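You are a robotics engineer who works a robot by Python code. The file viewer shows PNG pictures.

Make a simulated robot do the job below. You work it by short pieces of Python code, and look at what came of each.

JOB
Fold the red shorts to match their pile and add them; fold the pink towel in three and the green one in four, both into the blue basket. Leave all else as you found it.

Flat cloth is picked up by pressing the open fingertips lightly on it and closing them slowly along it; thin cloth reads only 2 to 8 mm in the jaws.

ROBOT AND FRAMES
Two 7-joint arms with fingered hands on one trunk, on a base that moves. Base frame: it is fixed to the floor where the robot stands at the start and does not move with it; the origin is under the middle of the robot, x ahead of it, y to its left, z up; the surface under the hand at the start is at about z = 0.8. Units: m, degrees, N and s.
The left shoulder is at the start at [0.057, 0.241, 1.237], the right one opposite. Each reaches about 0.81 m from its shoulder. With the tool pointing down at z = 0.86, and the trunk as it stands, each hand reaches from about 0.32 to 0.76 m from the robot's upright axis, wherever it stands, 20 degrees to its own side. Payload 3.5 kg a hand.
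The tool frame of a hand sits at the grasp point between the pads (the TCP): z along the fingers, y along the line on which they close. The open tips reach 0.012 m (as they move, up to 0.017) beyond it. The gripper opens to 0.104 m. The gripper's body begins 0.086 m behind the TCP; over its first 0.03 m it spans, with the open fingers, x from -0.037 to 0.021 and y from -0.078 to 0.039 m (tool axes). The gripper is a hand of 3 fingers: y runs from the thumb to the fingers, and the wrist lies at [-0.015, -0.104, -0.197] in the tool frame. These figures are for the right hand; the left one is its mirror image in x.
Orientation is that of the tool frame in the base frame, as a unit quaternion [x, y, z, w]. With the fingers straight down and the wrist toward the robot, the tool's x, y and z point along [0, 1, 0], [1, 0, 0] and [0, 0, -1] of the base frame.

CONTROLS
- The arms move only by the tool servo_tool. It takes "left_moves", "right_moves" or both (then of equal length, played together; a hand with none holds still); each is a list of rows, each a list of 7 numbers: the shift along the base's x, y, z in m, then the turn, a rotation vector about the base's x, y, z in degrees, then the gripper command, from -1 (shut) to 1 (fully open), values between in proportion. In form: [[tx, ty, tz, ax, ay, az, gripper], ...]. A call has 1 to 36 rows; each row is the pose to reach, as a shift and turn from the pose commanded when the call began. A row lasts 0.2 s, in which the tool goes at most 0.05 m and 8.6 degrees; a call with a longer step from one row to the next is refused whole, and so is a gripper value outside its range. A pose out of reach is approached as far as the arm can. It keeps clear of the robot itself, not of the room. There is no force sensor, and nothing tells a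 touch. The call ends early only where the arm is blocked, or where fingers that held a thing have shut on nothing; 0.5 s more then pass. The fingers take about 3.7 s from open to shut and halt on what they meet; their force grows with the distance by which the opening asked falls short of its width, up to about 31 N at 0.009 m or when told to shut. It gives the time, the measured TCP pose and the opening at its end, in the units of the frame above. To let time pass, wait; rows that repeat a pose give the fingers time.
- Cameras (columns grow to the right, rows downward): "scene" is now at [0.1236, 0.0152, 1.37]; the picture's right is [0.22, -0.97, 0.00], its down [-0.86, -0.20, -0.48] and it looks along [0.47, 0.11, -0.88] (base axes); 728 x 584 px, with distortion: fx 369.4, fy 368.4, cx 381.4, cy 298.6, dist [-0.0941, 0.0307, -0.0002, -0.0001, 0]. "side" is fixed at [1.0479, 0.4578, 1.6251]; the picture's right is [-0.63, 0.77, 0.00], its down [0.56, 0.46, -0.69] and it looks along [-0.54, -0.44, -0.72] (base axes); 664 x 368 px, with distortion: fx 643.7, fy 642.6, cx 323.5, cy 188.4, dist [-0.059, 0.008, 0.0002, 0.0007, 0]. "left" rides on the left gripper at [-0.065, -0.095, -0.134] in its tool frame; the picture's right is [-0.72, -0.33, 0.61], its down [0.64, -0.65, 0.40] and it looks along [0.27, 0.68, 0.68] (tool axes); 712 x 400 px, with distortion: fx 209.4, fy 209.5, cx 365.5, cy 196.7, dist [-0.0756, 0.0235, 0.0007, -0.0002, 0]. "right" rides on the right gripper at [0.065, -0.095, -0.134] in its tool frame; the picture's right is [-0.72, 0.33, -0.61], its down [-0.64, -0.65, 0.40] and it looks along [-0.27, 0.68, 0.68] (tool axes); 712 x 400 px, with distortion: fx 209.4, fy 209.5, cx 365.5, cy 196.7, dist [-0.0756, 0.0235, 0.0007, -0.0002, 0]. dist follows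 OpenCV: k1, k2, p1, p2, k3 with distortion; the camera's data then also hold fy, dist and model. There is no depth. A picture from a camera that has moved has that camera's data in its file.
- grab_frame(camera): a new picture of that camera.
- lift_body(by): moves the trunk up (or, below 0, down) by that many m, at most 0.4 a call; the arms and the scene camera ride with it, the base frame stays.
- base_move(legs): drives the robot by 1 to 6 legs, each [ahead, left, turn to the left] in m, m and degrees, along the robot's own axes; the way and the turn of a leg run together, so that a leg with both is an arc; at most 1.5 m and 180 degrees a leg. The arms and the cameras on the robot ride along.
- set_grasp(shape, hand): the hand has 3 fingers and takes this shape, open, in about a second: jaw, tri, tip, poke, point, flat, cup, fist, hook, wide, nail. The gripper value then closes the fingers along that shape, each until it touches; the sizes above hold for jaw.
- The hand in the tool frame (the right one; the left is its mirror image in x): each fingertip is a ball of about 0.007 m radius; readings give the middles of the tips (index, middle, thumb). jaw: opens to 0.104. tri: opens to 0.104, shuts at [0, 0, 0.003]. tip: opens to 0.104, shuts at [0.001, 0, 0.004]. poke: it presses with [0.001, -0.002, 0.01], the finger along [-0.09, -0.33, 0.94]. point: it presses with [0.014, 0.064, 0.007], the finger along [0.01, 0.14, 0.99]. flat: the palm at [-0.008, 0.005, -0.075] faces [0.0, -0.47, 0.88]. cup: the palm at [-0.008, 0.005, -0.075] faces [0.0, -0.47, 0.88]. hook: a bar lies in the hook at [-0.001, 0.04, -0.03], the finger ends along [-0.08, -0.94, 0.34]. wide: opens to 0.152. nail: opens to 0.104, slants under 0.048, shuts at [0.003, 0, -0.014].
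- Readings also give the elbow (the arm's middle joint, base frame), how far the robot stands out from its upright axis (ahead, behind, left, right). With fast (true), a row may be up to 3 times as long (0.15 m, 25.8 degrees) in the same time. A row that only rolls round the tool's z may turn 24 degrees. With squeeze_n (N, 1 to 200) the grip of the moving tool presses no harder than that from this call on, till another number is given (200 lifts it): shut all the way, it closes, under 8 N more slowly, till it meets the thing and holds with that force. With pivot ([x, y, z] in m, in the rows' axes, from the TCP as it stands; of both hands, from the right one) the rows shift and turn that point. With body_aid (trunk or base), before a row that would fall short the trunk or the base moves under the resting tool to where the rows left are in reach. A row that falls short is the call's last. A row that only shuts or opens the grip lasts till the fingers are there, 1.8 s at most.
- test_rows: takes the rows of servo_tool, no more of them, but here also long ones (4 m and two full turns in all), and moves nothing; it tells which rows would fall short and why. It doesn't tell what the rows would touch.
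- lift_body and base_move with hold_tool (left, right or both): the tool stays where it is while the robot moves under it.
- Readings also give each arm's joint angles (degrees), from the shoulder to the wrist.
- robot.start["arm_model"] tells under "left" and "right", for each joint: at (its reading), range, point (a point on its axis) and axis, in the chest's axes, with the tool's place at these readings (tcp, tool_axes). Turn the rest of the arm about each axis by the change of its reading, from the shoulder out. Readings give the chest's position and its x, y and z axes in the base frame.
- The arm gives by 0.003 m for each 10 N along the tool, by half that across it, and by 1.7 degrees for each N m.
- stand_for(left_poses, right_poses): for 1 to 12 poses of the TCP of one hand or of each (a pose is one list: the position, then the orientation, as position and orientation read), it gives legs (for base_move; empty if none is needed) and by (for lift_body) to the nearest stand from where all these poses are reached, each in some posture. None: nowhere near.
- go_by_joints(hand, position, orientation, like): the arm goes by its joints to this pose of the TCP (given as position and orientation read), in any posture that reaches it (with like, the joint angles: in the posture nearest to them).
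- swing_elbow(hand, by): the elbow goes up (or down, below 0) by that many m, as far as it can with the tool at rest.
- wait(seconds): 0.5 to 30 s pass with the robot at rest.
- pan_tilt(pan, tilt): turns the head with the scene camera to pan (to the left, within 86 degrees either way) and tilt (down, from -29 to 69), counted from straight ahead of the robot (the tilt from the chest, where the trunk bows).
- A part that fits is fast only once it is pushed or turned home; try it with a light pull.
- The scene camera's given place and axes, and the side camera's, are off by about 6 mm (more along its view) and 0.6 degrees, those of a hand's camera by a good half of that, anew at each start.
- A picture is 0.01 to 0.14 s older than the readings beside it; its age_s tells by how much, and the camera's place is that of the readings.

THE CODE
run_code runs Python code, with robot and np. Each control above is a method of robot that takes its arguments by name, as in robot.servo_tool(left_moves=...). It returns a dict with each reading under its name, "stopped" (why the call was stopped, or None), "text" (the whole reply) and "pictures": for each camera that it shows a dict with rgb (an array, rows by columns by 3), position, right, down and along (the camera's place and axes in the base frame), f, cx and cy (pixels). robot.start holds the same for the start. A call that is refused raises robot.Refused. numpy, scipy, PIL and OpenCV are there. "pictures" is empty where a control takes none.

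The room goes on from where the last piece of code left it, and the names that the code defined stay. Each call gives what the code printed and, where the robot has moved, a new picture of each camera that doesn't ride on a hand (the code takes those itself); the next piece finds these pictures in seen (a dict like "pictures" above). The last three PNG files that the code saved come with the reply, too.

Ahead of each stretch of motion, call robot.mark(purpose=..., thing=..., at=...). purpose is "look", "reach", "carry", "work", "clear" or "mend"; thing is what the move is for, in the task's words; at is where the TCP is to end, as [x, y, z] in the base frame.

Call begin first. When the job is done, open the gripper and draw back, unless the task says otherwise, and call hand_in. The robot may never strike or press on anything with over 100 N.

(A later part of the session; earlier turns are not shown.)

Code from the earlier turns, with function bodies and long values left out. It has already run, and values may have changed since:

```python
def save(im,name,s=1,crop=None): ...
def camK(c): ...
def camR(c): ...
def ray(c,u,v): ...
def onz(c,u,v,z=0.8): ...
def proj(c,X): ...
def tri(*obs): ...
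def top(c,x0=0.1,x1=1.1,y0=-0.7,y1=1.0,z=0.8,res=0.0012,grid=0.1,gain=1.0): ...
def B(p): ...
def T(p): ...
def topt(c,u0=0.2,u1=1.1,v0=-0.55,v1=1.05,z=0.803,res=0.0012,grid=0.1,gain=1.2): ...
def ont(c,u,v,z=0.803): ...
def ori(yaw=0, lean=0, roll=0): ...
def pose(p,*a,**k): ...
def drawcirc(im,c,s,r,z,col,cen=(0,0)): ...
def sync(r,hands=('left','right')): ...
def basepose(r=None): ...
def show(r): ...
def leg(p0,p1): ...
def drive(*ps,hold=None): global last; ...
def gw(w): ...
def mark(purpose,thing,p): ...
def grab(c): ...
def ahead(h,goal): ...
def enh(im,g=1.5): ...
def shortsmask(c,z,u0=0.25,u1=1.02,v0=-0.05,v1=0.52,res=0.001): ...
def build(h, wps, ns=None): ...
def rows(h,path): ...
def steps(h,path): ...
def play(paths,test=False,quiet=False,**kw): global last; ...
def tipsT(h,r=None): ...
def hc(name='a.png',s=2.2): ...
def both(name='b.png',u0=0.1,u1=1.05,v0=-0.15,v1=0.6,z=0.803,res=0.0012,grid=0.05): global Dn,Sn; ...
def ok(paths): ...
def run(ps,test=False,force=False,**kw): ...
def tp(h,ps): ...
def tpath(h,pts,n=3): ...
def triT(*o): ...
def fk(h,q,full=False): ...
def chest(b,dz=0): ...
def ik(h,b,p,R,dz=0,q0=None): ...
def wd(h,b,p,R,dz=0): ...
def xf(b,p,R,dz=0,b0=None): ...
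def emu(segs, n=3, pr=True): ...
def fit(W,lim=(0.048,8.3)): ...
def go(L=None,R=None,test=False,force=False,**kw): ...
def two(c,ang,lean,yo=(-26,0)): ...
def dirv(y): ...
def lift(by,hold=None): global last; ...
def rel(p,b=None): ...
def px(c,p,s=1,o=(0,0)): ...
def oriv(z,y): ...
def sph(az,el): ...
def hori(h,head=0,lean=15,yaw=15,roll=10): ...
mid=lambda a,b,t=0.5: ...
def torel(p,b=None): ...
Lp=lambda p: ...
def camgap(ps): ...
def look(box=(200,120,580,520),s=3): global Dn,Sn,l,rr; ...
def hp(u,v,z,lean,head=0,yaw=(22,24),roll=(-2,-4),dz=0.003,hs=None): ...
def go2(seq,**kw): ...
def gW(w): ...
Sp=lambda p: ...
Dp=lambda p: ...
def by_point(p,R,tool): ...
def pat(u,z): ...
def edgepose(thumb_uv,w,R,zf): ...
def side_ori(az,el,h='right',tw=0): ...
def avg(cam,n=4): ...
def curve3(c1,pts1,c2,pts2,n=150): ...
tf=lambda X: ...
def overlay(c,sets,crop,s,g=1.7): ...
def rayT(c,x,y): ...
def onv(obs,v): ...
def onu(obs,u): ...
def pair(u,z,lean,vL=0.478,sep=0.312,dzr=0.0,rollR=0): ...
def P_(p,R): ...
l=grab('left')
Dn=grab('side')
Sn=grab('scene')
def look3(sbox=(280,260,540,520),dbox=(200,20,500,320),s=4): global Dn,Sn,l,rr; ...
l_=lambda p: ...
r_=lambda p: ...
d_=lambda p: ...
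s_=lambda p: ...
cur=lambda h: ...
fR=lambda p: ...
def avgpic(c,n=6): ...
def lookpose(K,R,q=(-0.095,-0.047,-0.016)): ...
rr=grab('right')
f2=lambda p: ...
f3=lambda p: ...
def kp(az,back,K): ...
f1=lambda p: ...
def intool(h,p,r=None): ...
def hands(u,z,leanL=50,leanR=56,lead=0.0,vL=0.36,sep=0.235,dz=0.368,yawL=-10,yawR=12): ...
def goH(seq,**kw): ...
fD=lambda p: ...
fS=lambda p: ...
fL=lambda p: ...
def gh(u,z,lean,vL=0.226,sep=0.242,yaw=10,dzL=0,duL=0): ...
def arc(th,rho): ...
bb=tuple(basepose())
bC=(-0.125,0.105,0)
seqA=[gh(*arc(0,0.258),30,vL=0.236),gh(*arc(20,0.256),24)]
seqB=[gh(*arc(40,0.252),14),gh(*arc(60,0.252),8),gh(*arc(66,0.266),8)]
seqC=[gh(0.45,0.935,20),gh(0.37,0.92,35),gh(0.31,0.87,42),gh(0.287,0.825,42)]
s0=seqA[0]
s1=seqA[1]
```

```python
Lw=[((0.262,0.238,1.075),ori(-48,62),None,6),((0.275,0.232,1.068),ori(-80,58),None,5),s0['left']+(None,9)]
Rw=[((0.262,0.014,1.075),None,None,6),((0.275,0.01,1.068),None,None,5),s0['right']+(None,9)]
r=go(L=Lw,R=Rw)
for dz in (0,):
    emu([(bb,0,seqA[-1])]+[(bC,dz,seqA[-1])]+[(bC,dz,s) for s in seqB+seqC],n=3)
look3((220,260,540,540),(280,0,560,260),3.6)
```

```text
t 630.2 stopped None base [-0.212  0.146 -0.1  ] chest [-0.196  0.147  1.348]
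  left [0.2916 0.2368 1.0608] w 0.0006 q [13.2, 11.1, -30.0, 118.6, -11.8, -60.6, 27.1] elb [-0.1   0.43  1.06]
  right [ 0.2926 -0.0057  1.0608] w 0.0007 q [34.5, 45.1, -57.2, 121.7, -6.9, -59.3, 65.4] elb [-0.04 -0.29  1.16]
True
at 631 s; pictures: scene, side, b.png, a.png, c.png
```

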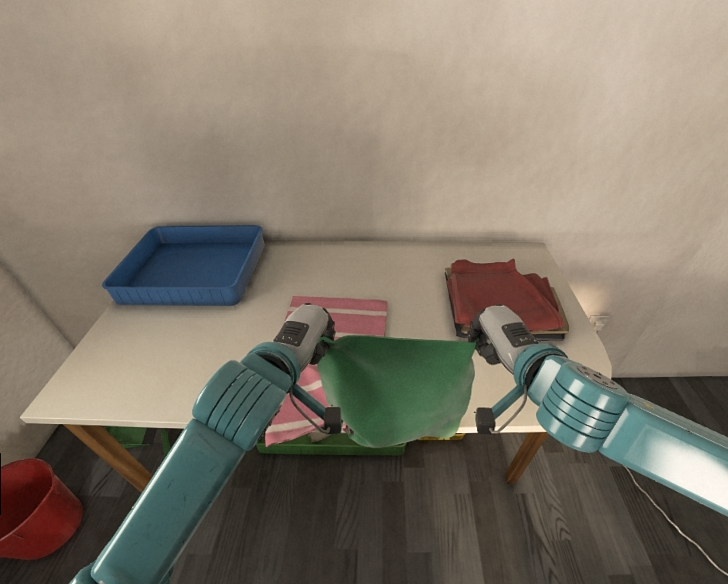

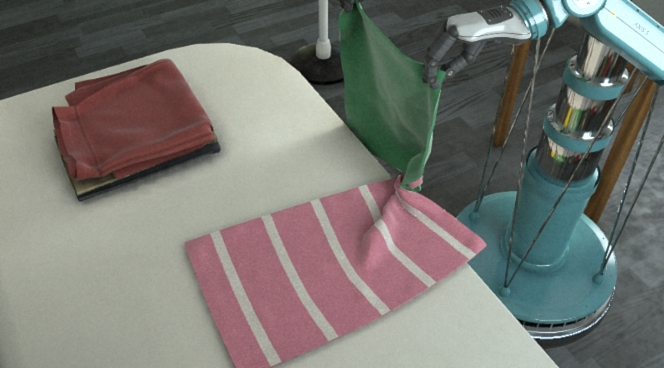

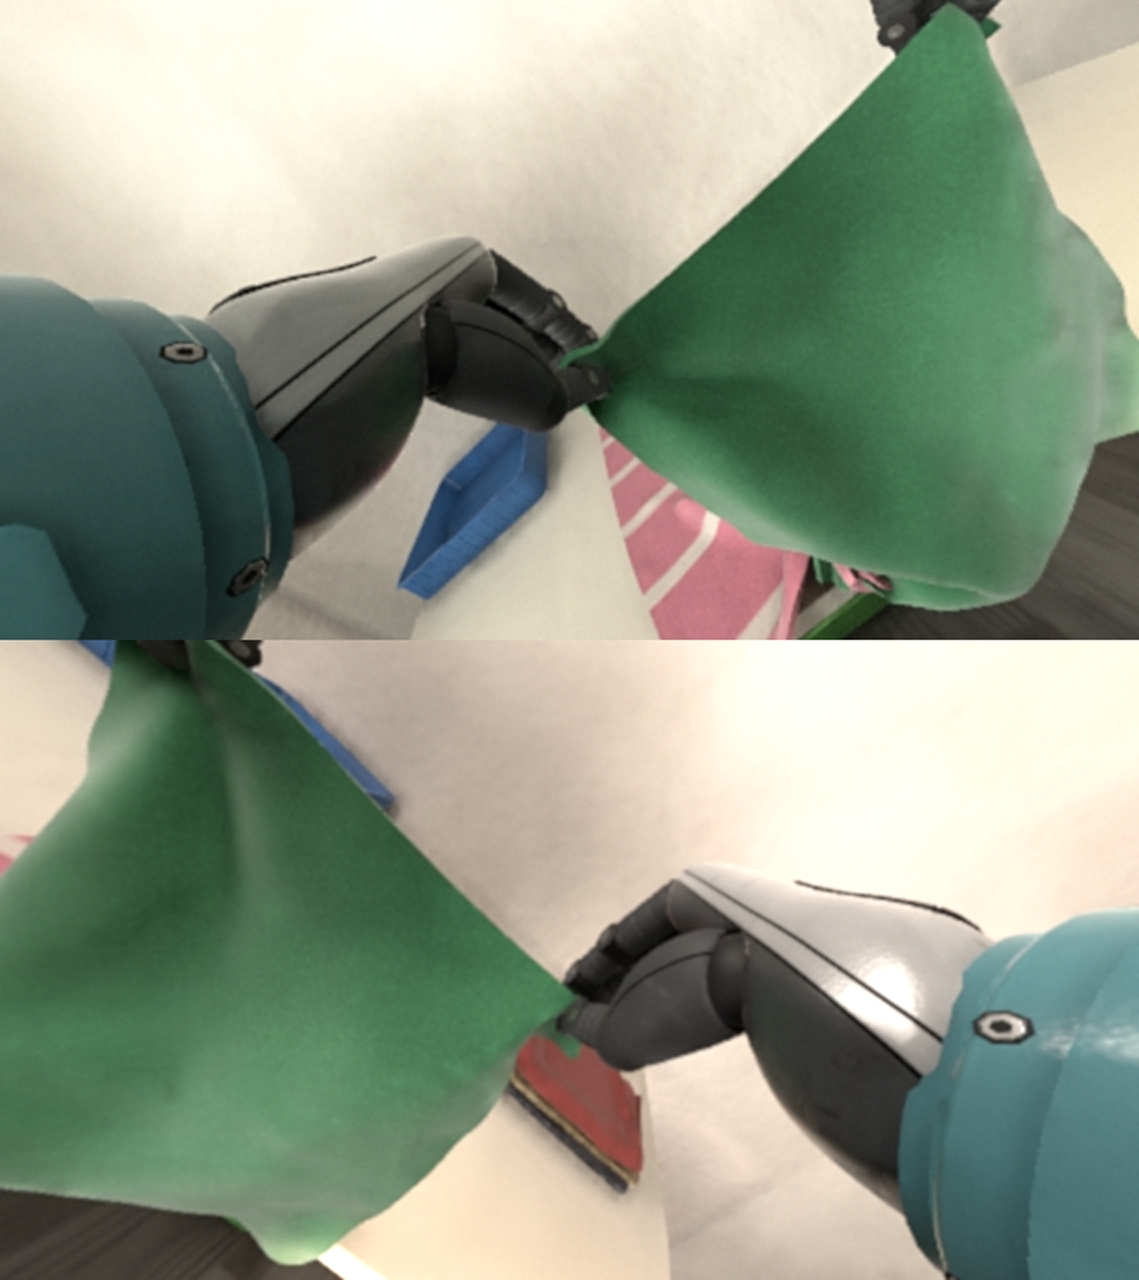

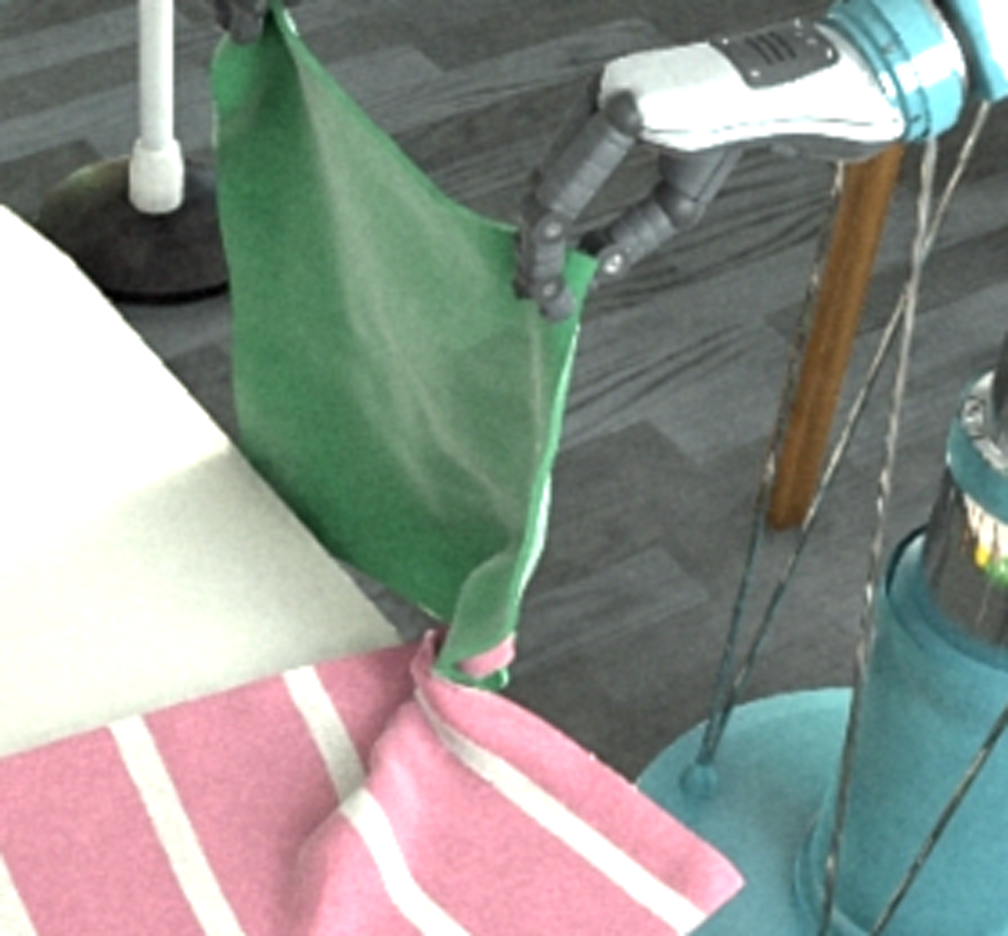

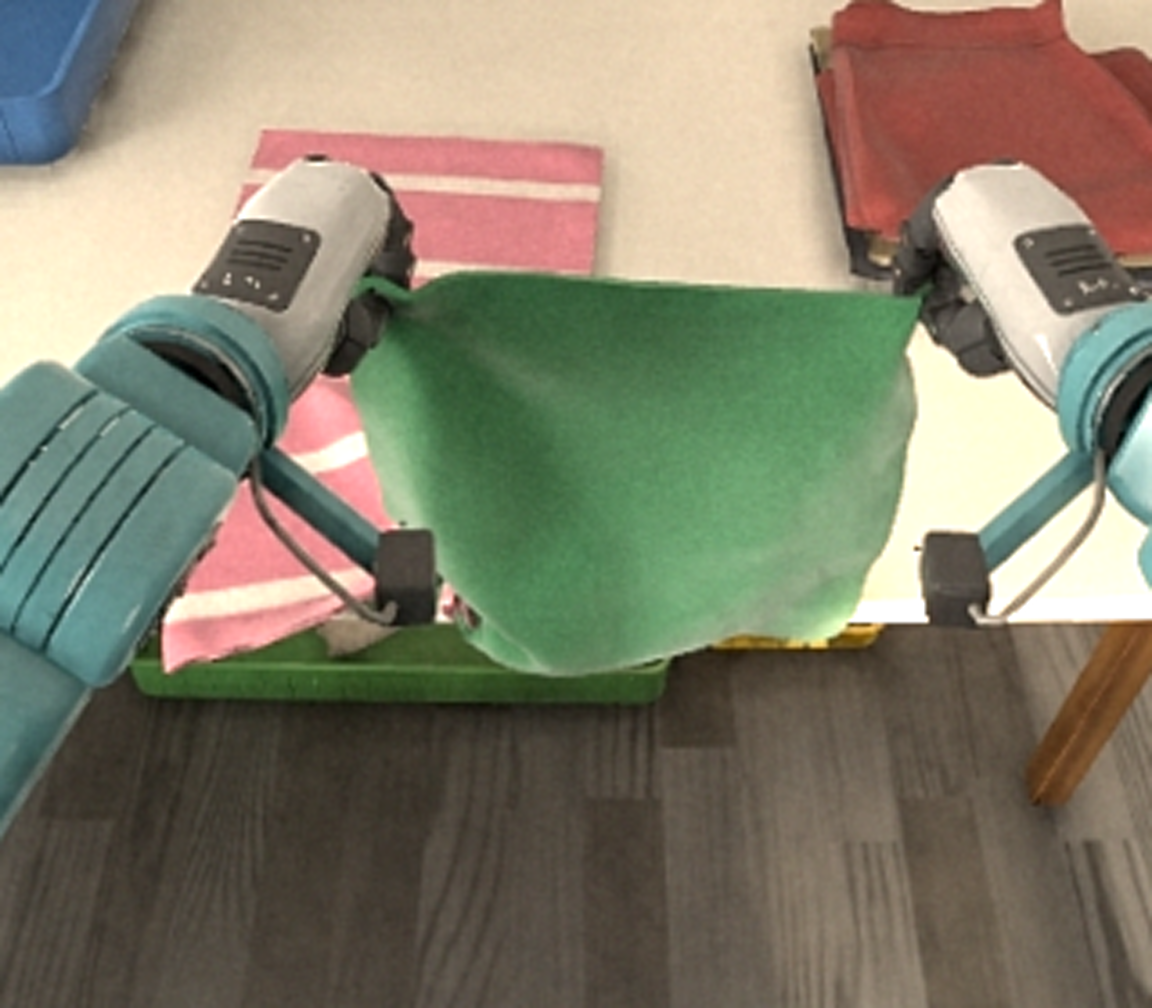

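```python
mark('work','green towel',(0.51,0.226,0.93))
r=goH([(seqA[1],7)])
drive(bC,hold='both')
r=goH([(seqB[0],7),(seqB[1],7)])
look3((220,260,560,560),(220,20,500,280),3.4)
```

```text
t 632.5 stopped None base [-0.212  0.146 -0.1  ] chest [-0.197  0.148  1.348]
  left [0.3793 0.2261 1.0437] w 0.0004 q [33.9, 13.3, -38.4, 94.7, -1.8, -57.9, 35.2] elb [-0.    0.44  1.1 ]
  right [ 0.3793 -0.0153  1.0443] w 0.0007 q [46.8, 38.0, -58.8, 99.0, 9.4, -50.5, 55.9] elb [ 0.01 -0.26  1.18]
t 635.8 stopped None base [-0.127  0.112  0.5  ] chest [-0.11   0.107  1.349]
  left [0.38   0.2262 1.0433] w 0.0004 q [19.8, 23.3, -35.6, 117.3, -3.1, -64.0, 36.6] elb [0.02 0.45 1.08]
  right [ 0.3801 -0.0151  1.0437] w 0.0007 q [38.2, 38.7, -60.1, 117.7, -1.4, -64.8, 62.4] elb [ 0.07 -0.3   1.15]
t 639.4 stopped None base [-0.127  0.112  0.5  ] chest [-0.11   0.107  1.349]
  left [0.5096 0.2264 0.929 ] w 0.0004 q [44.3, 8.0, -38.2, 57.0, 14.5, -46.3, 22.0] elb [0.13 0.37 1.14]
  right [ 0.5099 -0.0159  0.9295] w 0.0007 q [53.8, 16.7, -64.2, 57.9, 25.0, -41.8, 40.2] elb [ 0.15 -0.19  1.17]
at 640 s; pictures: scene, side, b.png, a.png, c.png
```

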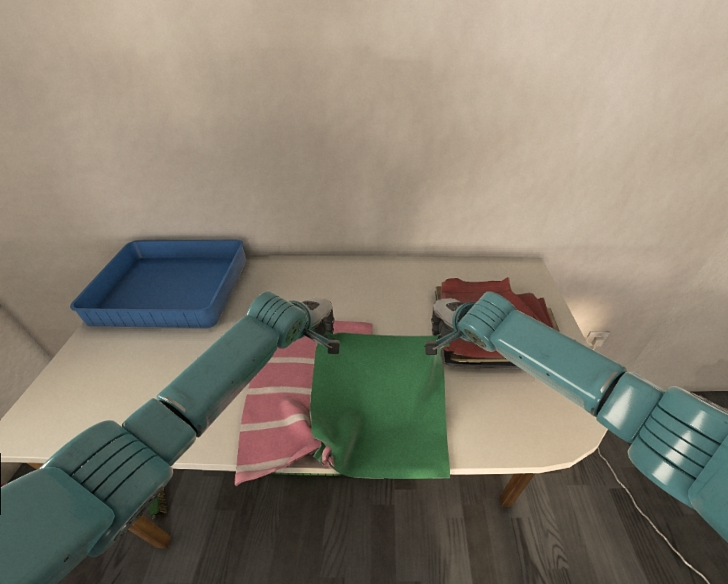

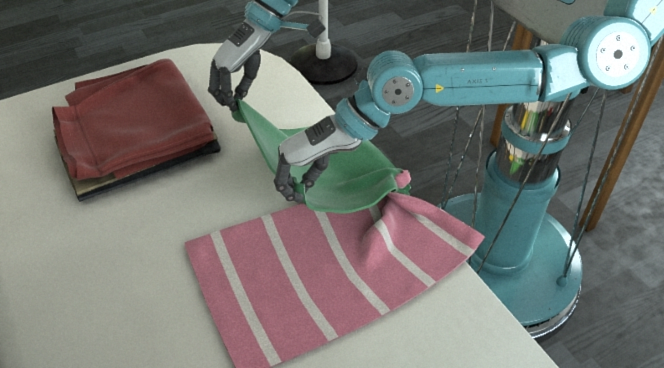

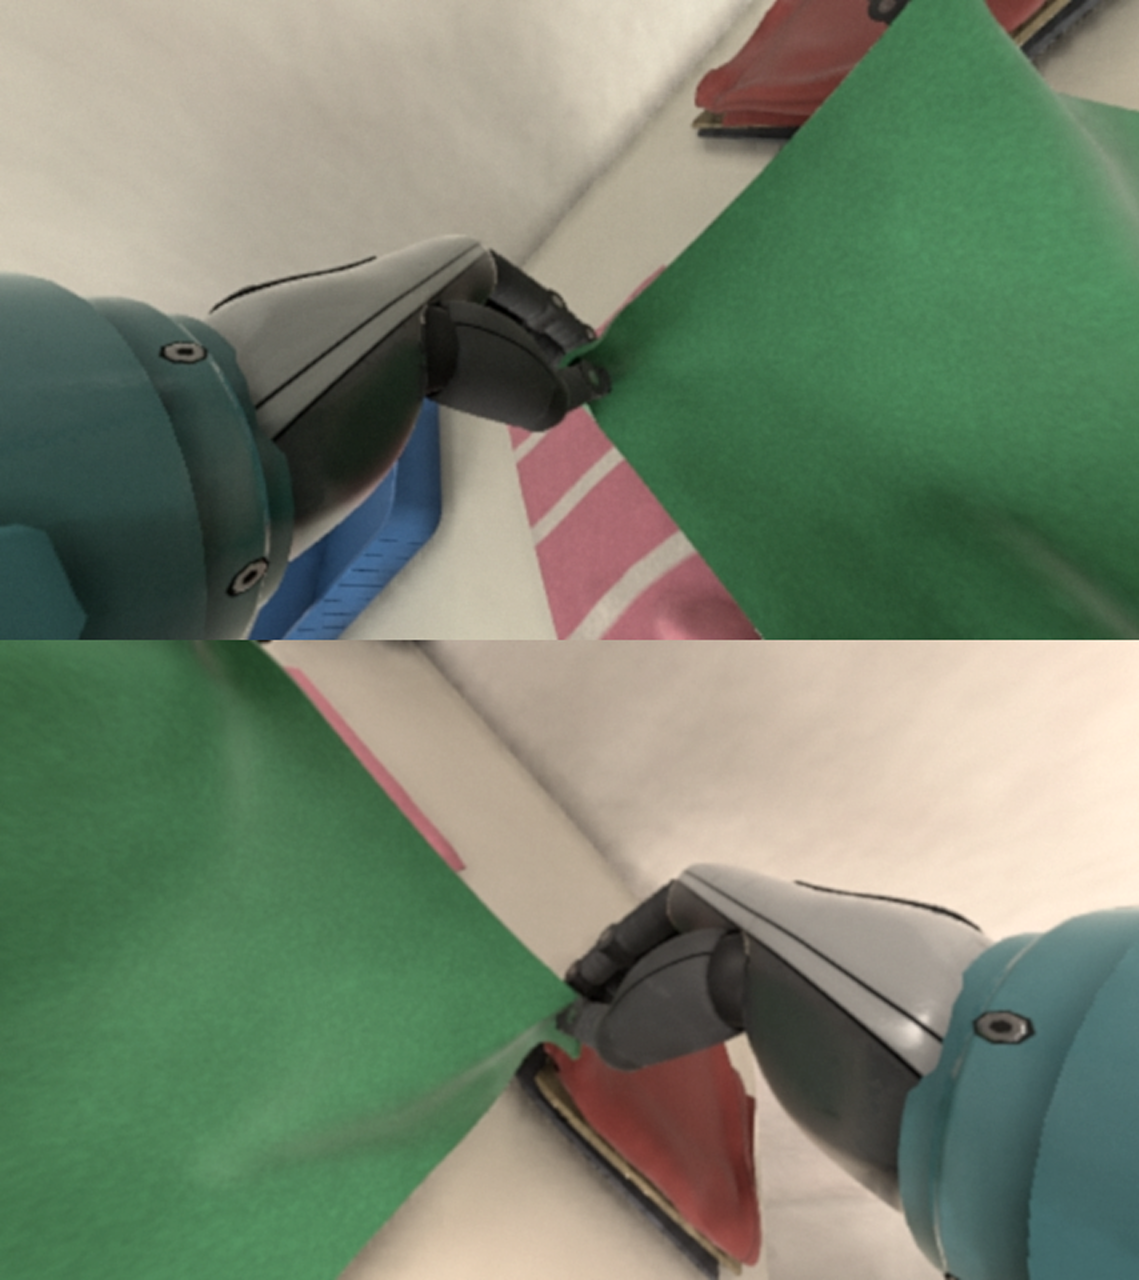

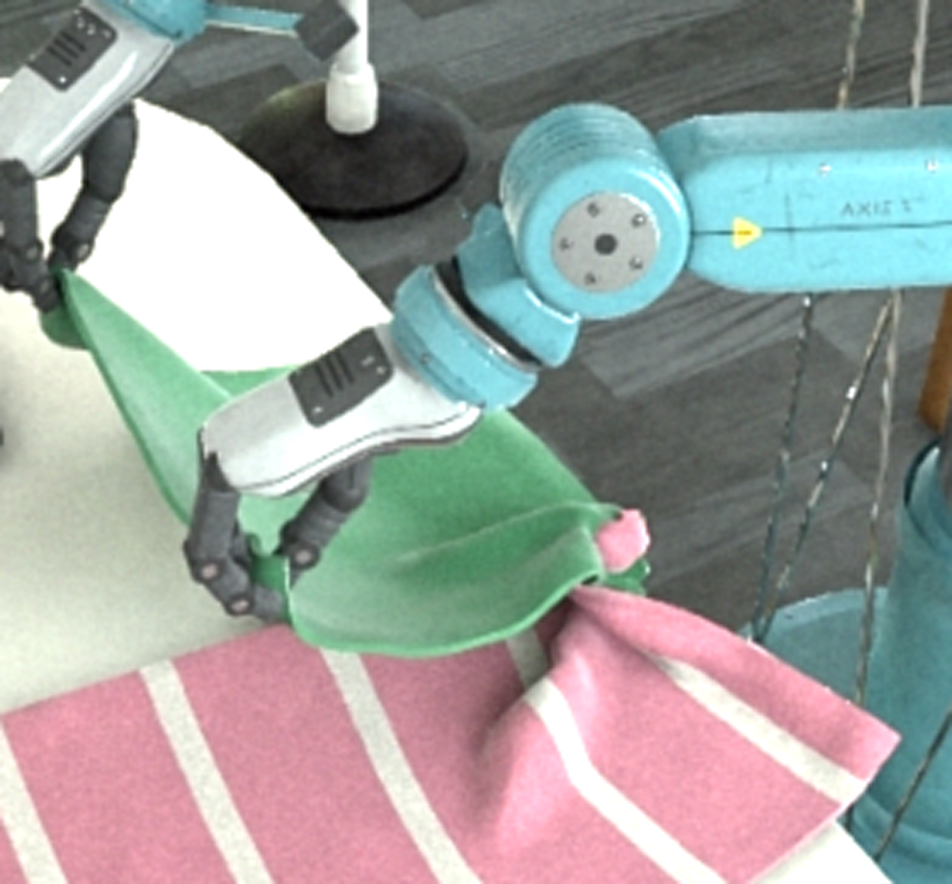

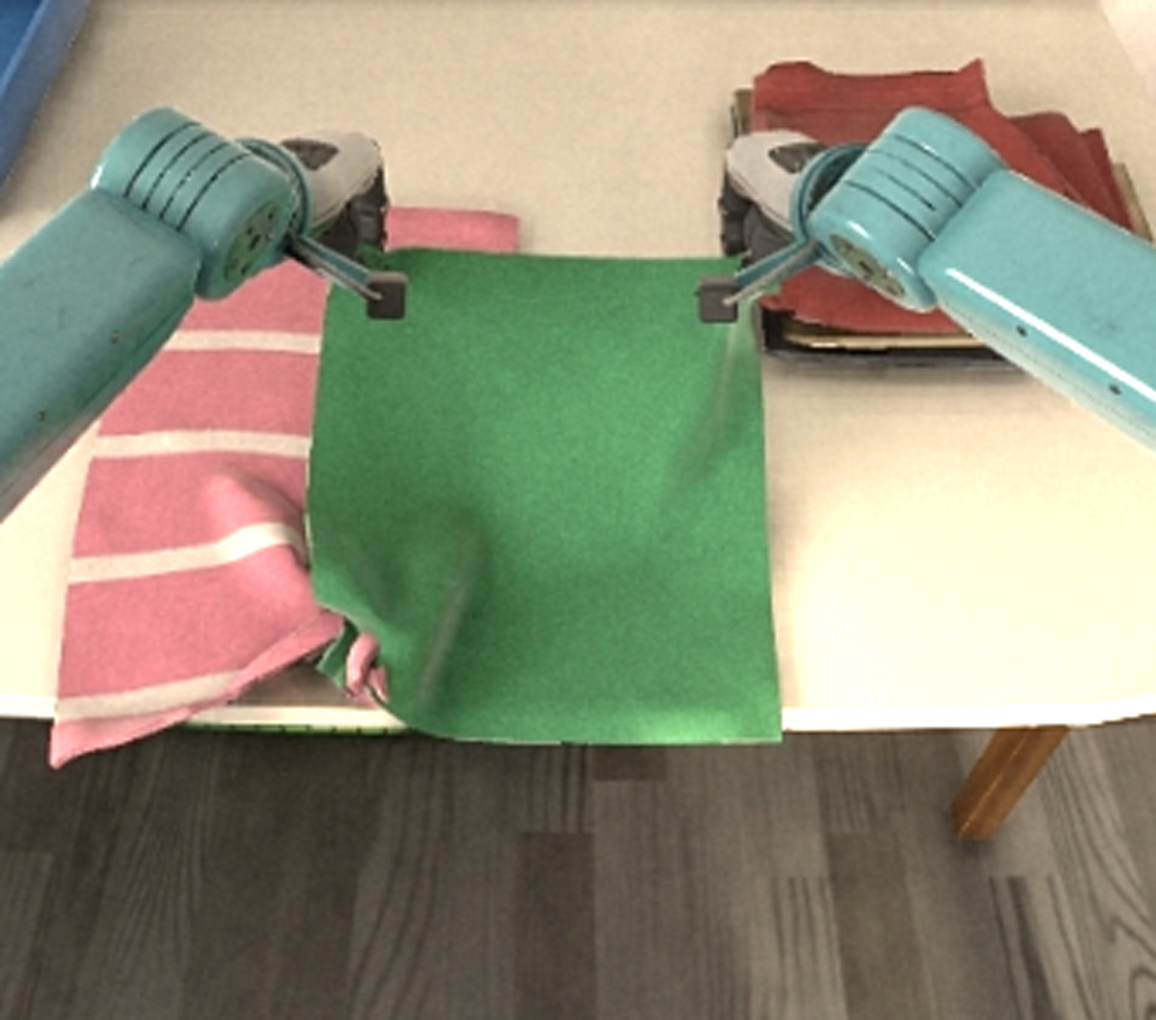

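```python
fD=lambda p:px(Dn,p,3.4,(220,20)); fS=lambda p:px(Sn,p,3.4,(220,260))
for nm,p,z in [('G4',(781,741),0.805),('mid',(600,743),0.805),('l',(450,738),0.81),('edge',(900,708),0.80),('edge2',(20,692),0.80),('r1',(775,620),0.805),('r2',(768,500),0.806)]: print(nm,ont(*fS(p),z).round(4))
print('ball',triT(fD((622,540)),fS((362,668))))
print('G1',triT(fD((640,590)),fS((325,672))))
curve3(fD,[(320,648),(400,656),(480,645),(540,615),(590,577)],fS,[(330,290),(320,360),(310,450),(308,520),(314,600),(340,612)]);
```

```text
G4 [ 0.2692 -0.0194  0.805 ]
mid [0.2688 0.0805 0.805 ]
l [0.2693 0.1628 0.81  ]
edge [ 0.2888 -0.0905  0.8   ]
edge2 [0.2945 0.4131 0.8   ]
r1 [ 0.3408 -0.0247  0.805 ]
r2 [ 0.4215 -0.03    0.806 ]
ball (array([0.3009, 0.2057, 0.8392]), array([0.0072, 0.0072]))
G1 (array([0.3041, 0.2285, 0.8255]), array([0.0068, 0.0068]))
(320, 648) -> [329. 299.] [0.5017 0.2464 0.9078] [0.0003 0.0003]
(400, 656) -> [319. 370.] [0.4634 0.2504 0.8861] [0. 0.]
(480, 645) -> [311. 442.] [0.4207 0.2512 0.8715] [0.0003 0.0003]
(540, 615) -> [309. 491.] [0.3866 0.2481 0.8718] [0.0002 0.0002]
(590, 577) -> [309. 535.] [0.3554 0.2426 0.8768] [0.0001 0.0001]
at 640 s; pictures: none, as the robot has not moved
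```

```python
mark('work','green towel',(0.287,0.002,0.83))
seqC=[(gh(0.45,0.938,20,vL=0.232,dzL=0.008),5),(gh(0.375,0.925,34,vL=0.238,dzL=0.015),6),(gh(0.318,0.88,42,vL=0.242,dzL=0.025),6),(gh(0.287,0.833,42,vL=0.243,dzL=0.04,duL=0.003),6)]
r=goH(seqC)
look3((240,340,520,560),(260,60,520,300),3.8)
```

```text
t 645.2 stopped None base [-0.127  0.112  0.5  ] chest [-0.109  0.107  1.349]
  left [0.2904 0.2438 0.8736] w 0.0004 q [-10.6, 19.1, -32.1, 93.9, -93.3, -23.2, 108.1] elb [-0.13  0.43  1.06]
  right [0.2868 0.0015 0.8334] w 0.0007 q [4.4, 23.8, -58.5, 81.3, -87.6, -43.9, 118.3] elb [-0.06 -0.23  1.06]
at 646 s; pictures: scene, side, b.png, a.png, c.png
```

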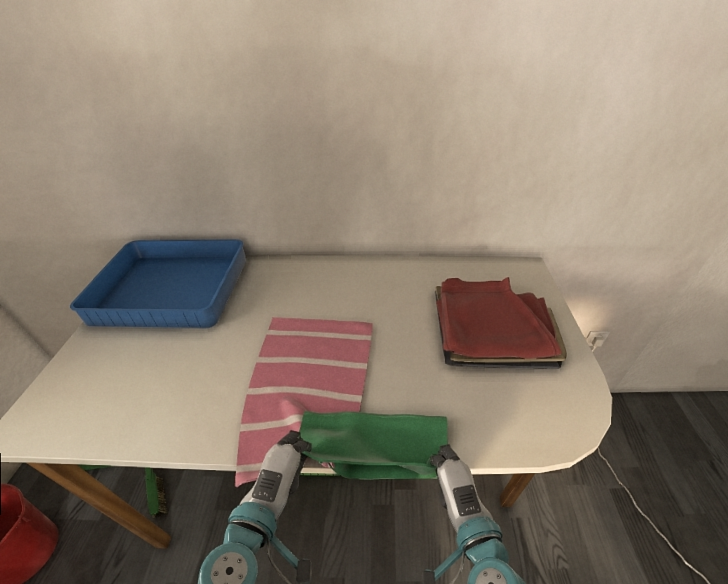

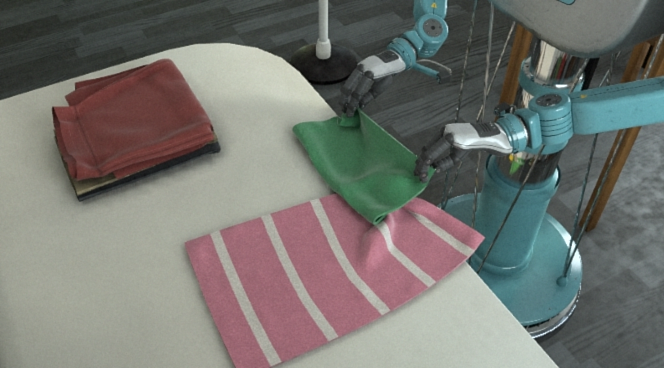

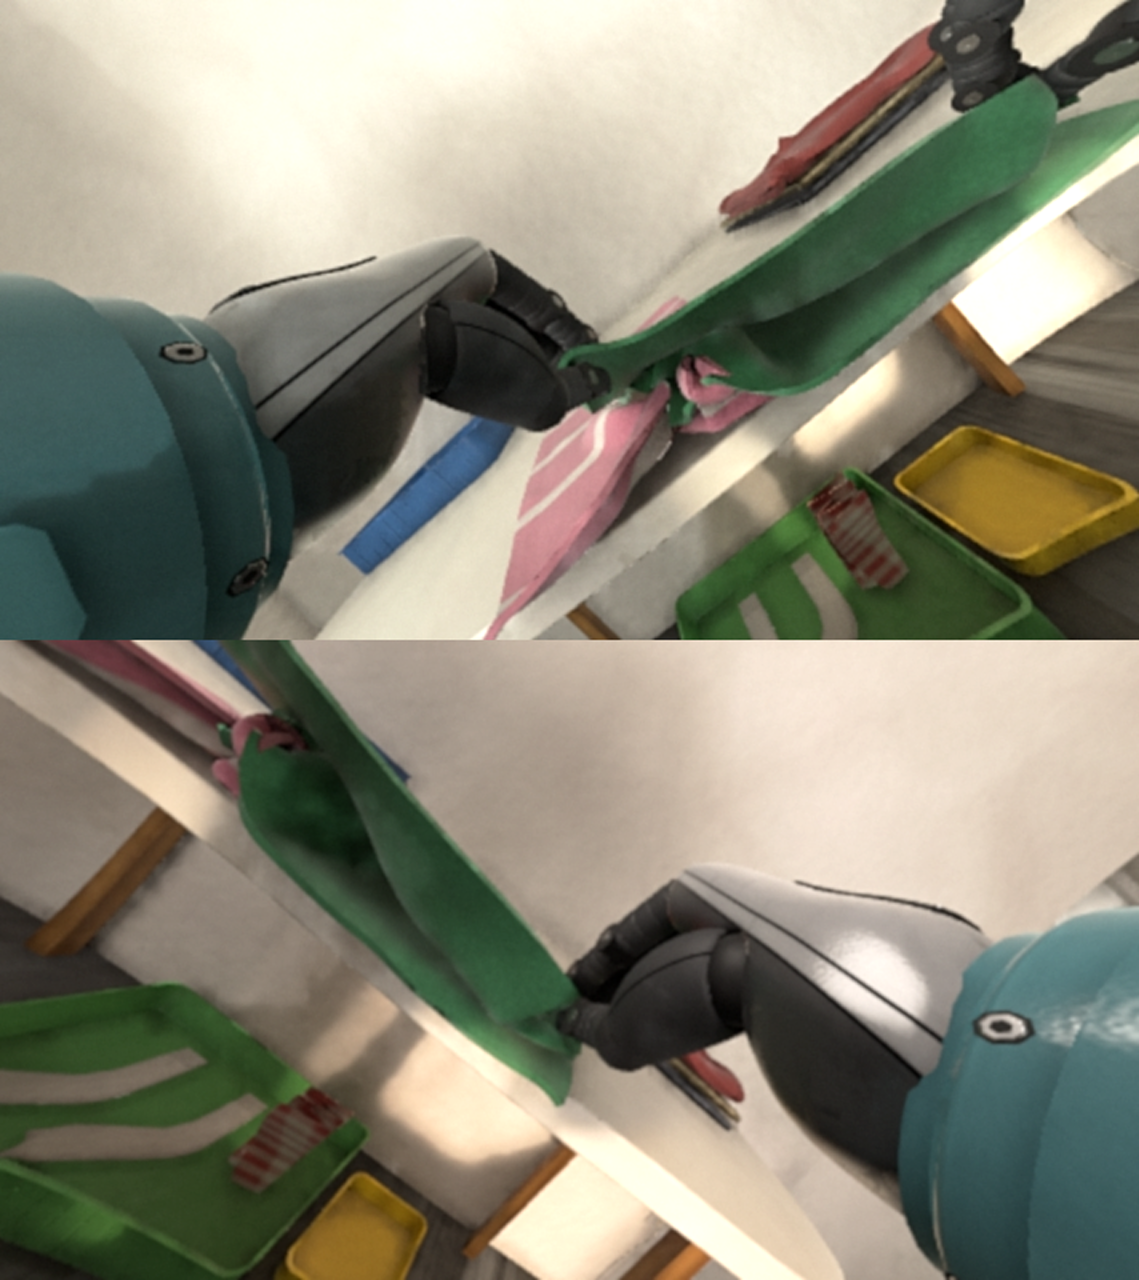

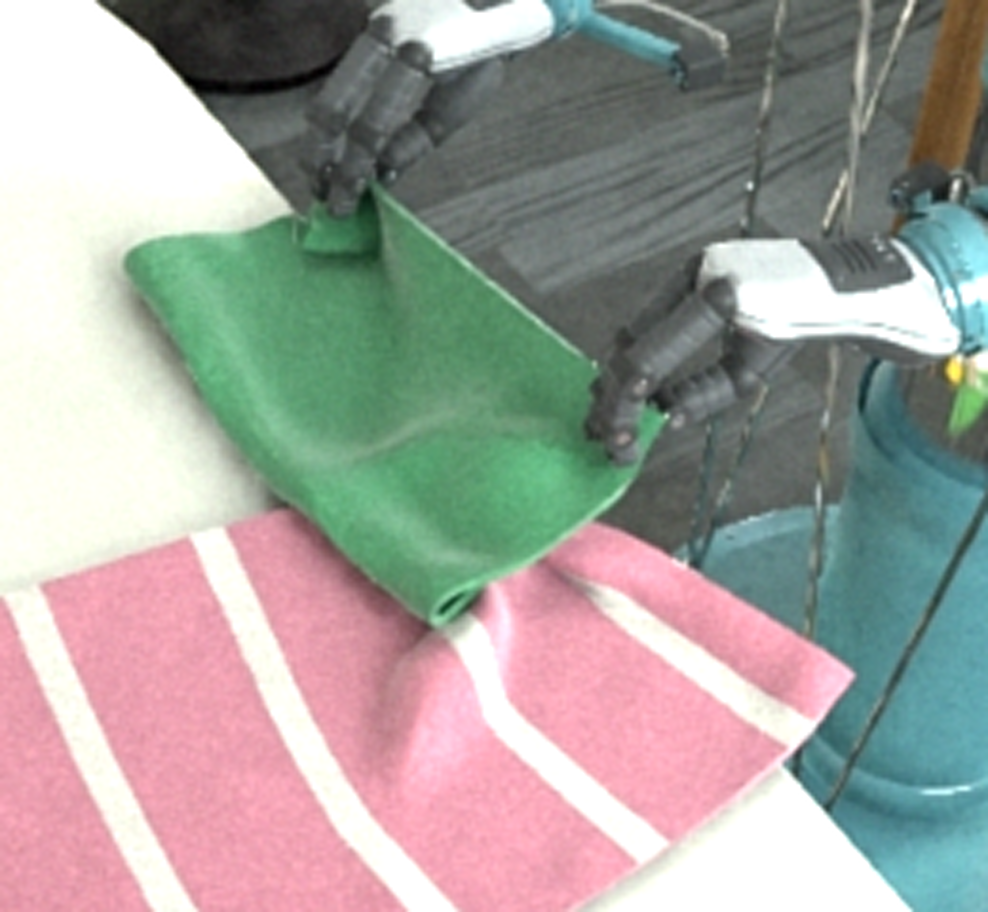

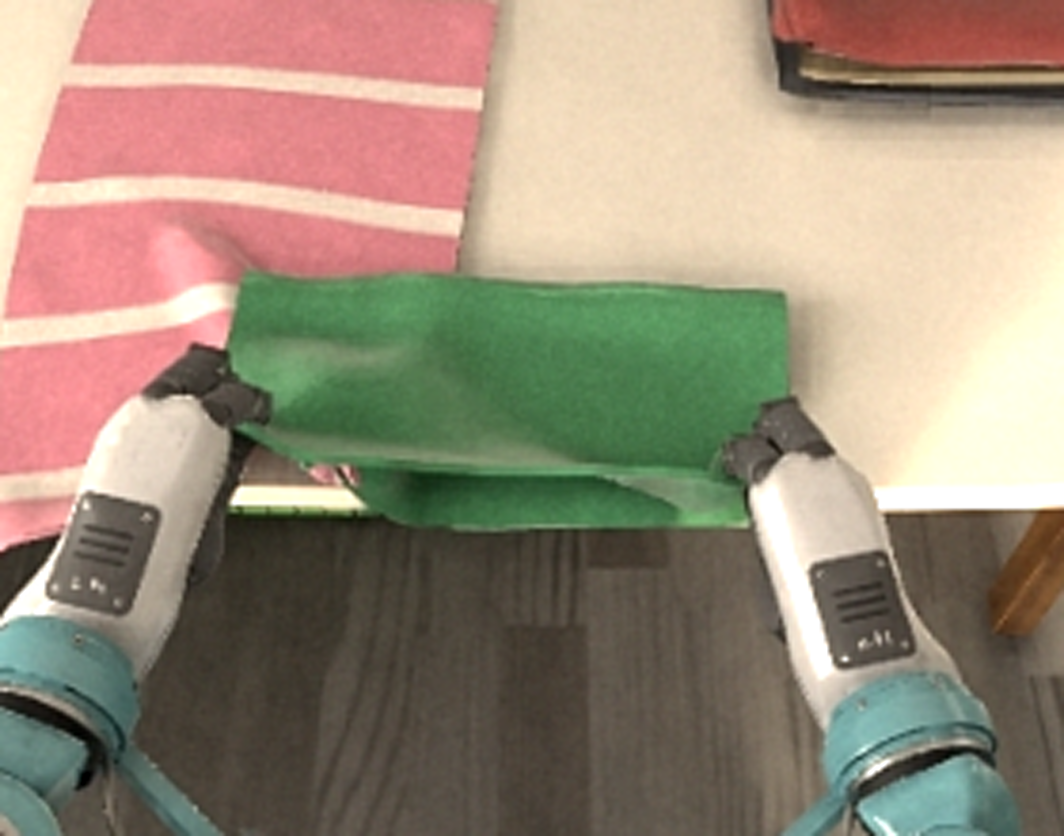

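```python
fD=lambda p:px(Dn,p,3.8,(260,60)); fS=lambda p:px(Sn,p,3.8,(240,340)); fL=lambda p:px(l,p,1.6); fR=lambda p:px(rr,(p[0],p[1]-640),1.6)
print('foldR',triT(fD((128,258)),fS((786,294))),'foldL',triT(fD((437,618)),fS((243,274))))
print('G4',triT(fR((560,1104)),fL((1139,100))),ont(*fR((560,1104)),0.805))
print('G3',triT(fR((579,1053)),fL((1078,103))),triT(fR((579,1053)),fD((303,250))))
print('G2',triT(fD((665,415)),fL((562,362))))
curve3(fD,[(400,208),(450,248),(520,305),(590,365)],fL,[(1030,80),(960,115),(880,170),(790,235),(700,300),(640,335),(600,348)])
save(enh(rr['rgb'],1.6),'b.png',6,(260,170,440,310))
```

```text
foldR (array([ 0.3958, -0.0312,  0.8141]), array([0.005, 0.005])) foldL (array([0.3948, 0.2636, 0.8355]), array([0.0055, 0.0055]))
G4 (array([ 0.2832, -0.022 ,  0.8022]), array([0.0072, 0.0072])) [ 0.25970733 -0.01327697  0.805     ]
G3 (array([ 0.2875, -0.0117,  0.8216]), array([0.0009, 0.0009])) (array([ 0.3109, -0.014 ,  0.8094]), array([0.0064, 0.0064]))
G2 (array([0.2803, 0.2474, 0.8931]), array([0.0008, 0.0008]))
(400, 208) -> [943. 126.] [0.2834 0.0368 0.8553] [0.0001 0.0001]
(450, 248) -> [868. 179.] [0.2815 0.0796 0.8608] [0.0001 0.0001]
(520, 305) -> [774. 247.] [0.2787 0.1357 0.8673] [0.0002 0.0002]
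(590, 365) -> [674. 315.] [0.2783 0.1914 0.8747] [0.0001 0.0001]
at 646 s; pictures: b.png
```

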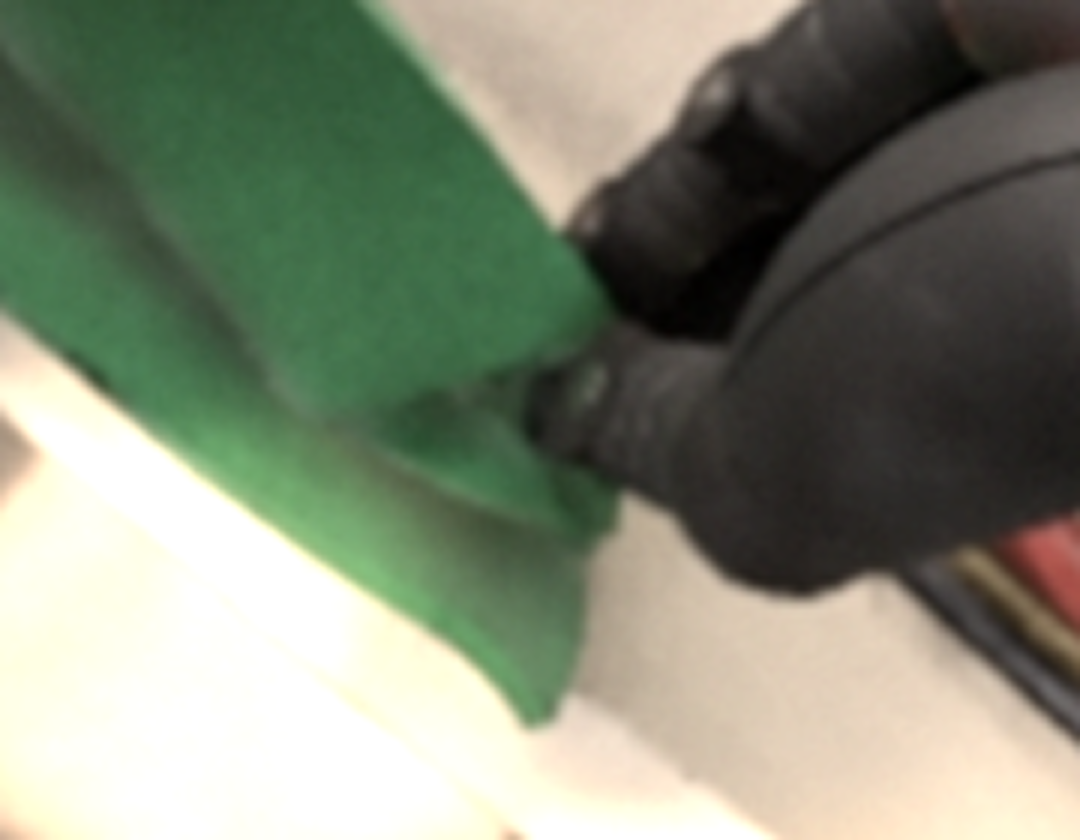

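```python
print(cur('left'), cur('right'))
```

```text
(array([0.29 , 0.243, 0.873]), Rotation.from_matrix(array([[ 0.53287628,  0.62884407,  0.56621375],
                            [ 0.84619317, -0.39600425, -0.35656383],
                            [ 0.        ,  0.66913061, -0.74314483]]))) (array([0.287, 0.001, 0.833]), Rotation.from_matrix(array([[ 0.2113248 ,  0.72636156,  0.65401889],
                            [ 0.97741589, -0.15704493, -0.14140389],
                            [ 0.        ,  0.66913061, -0.74314483]])))
at 646 s; pictures: none, as the robot has not moved
```

```python
look3(sbox=(200,150,620,560),dbox=(150,0,560,368),s=2.6)
```

```text
at 646 s; pictures: b.png, a.png, c.png
```

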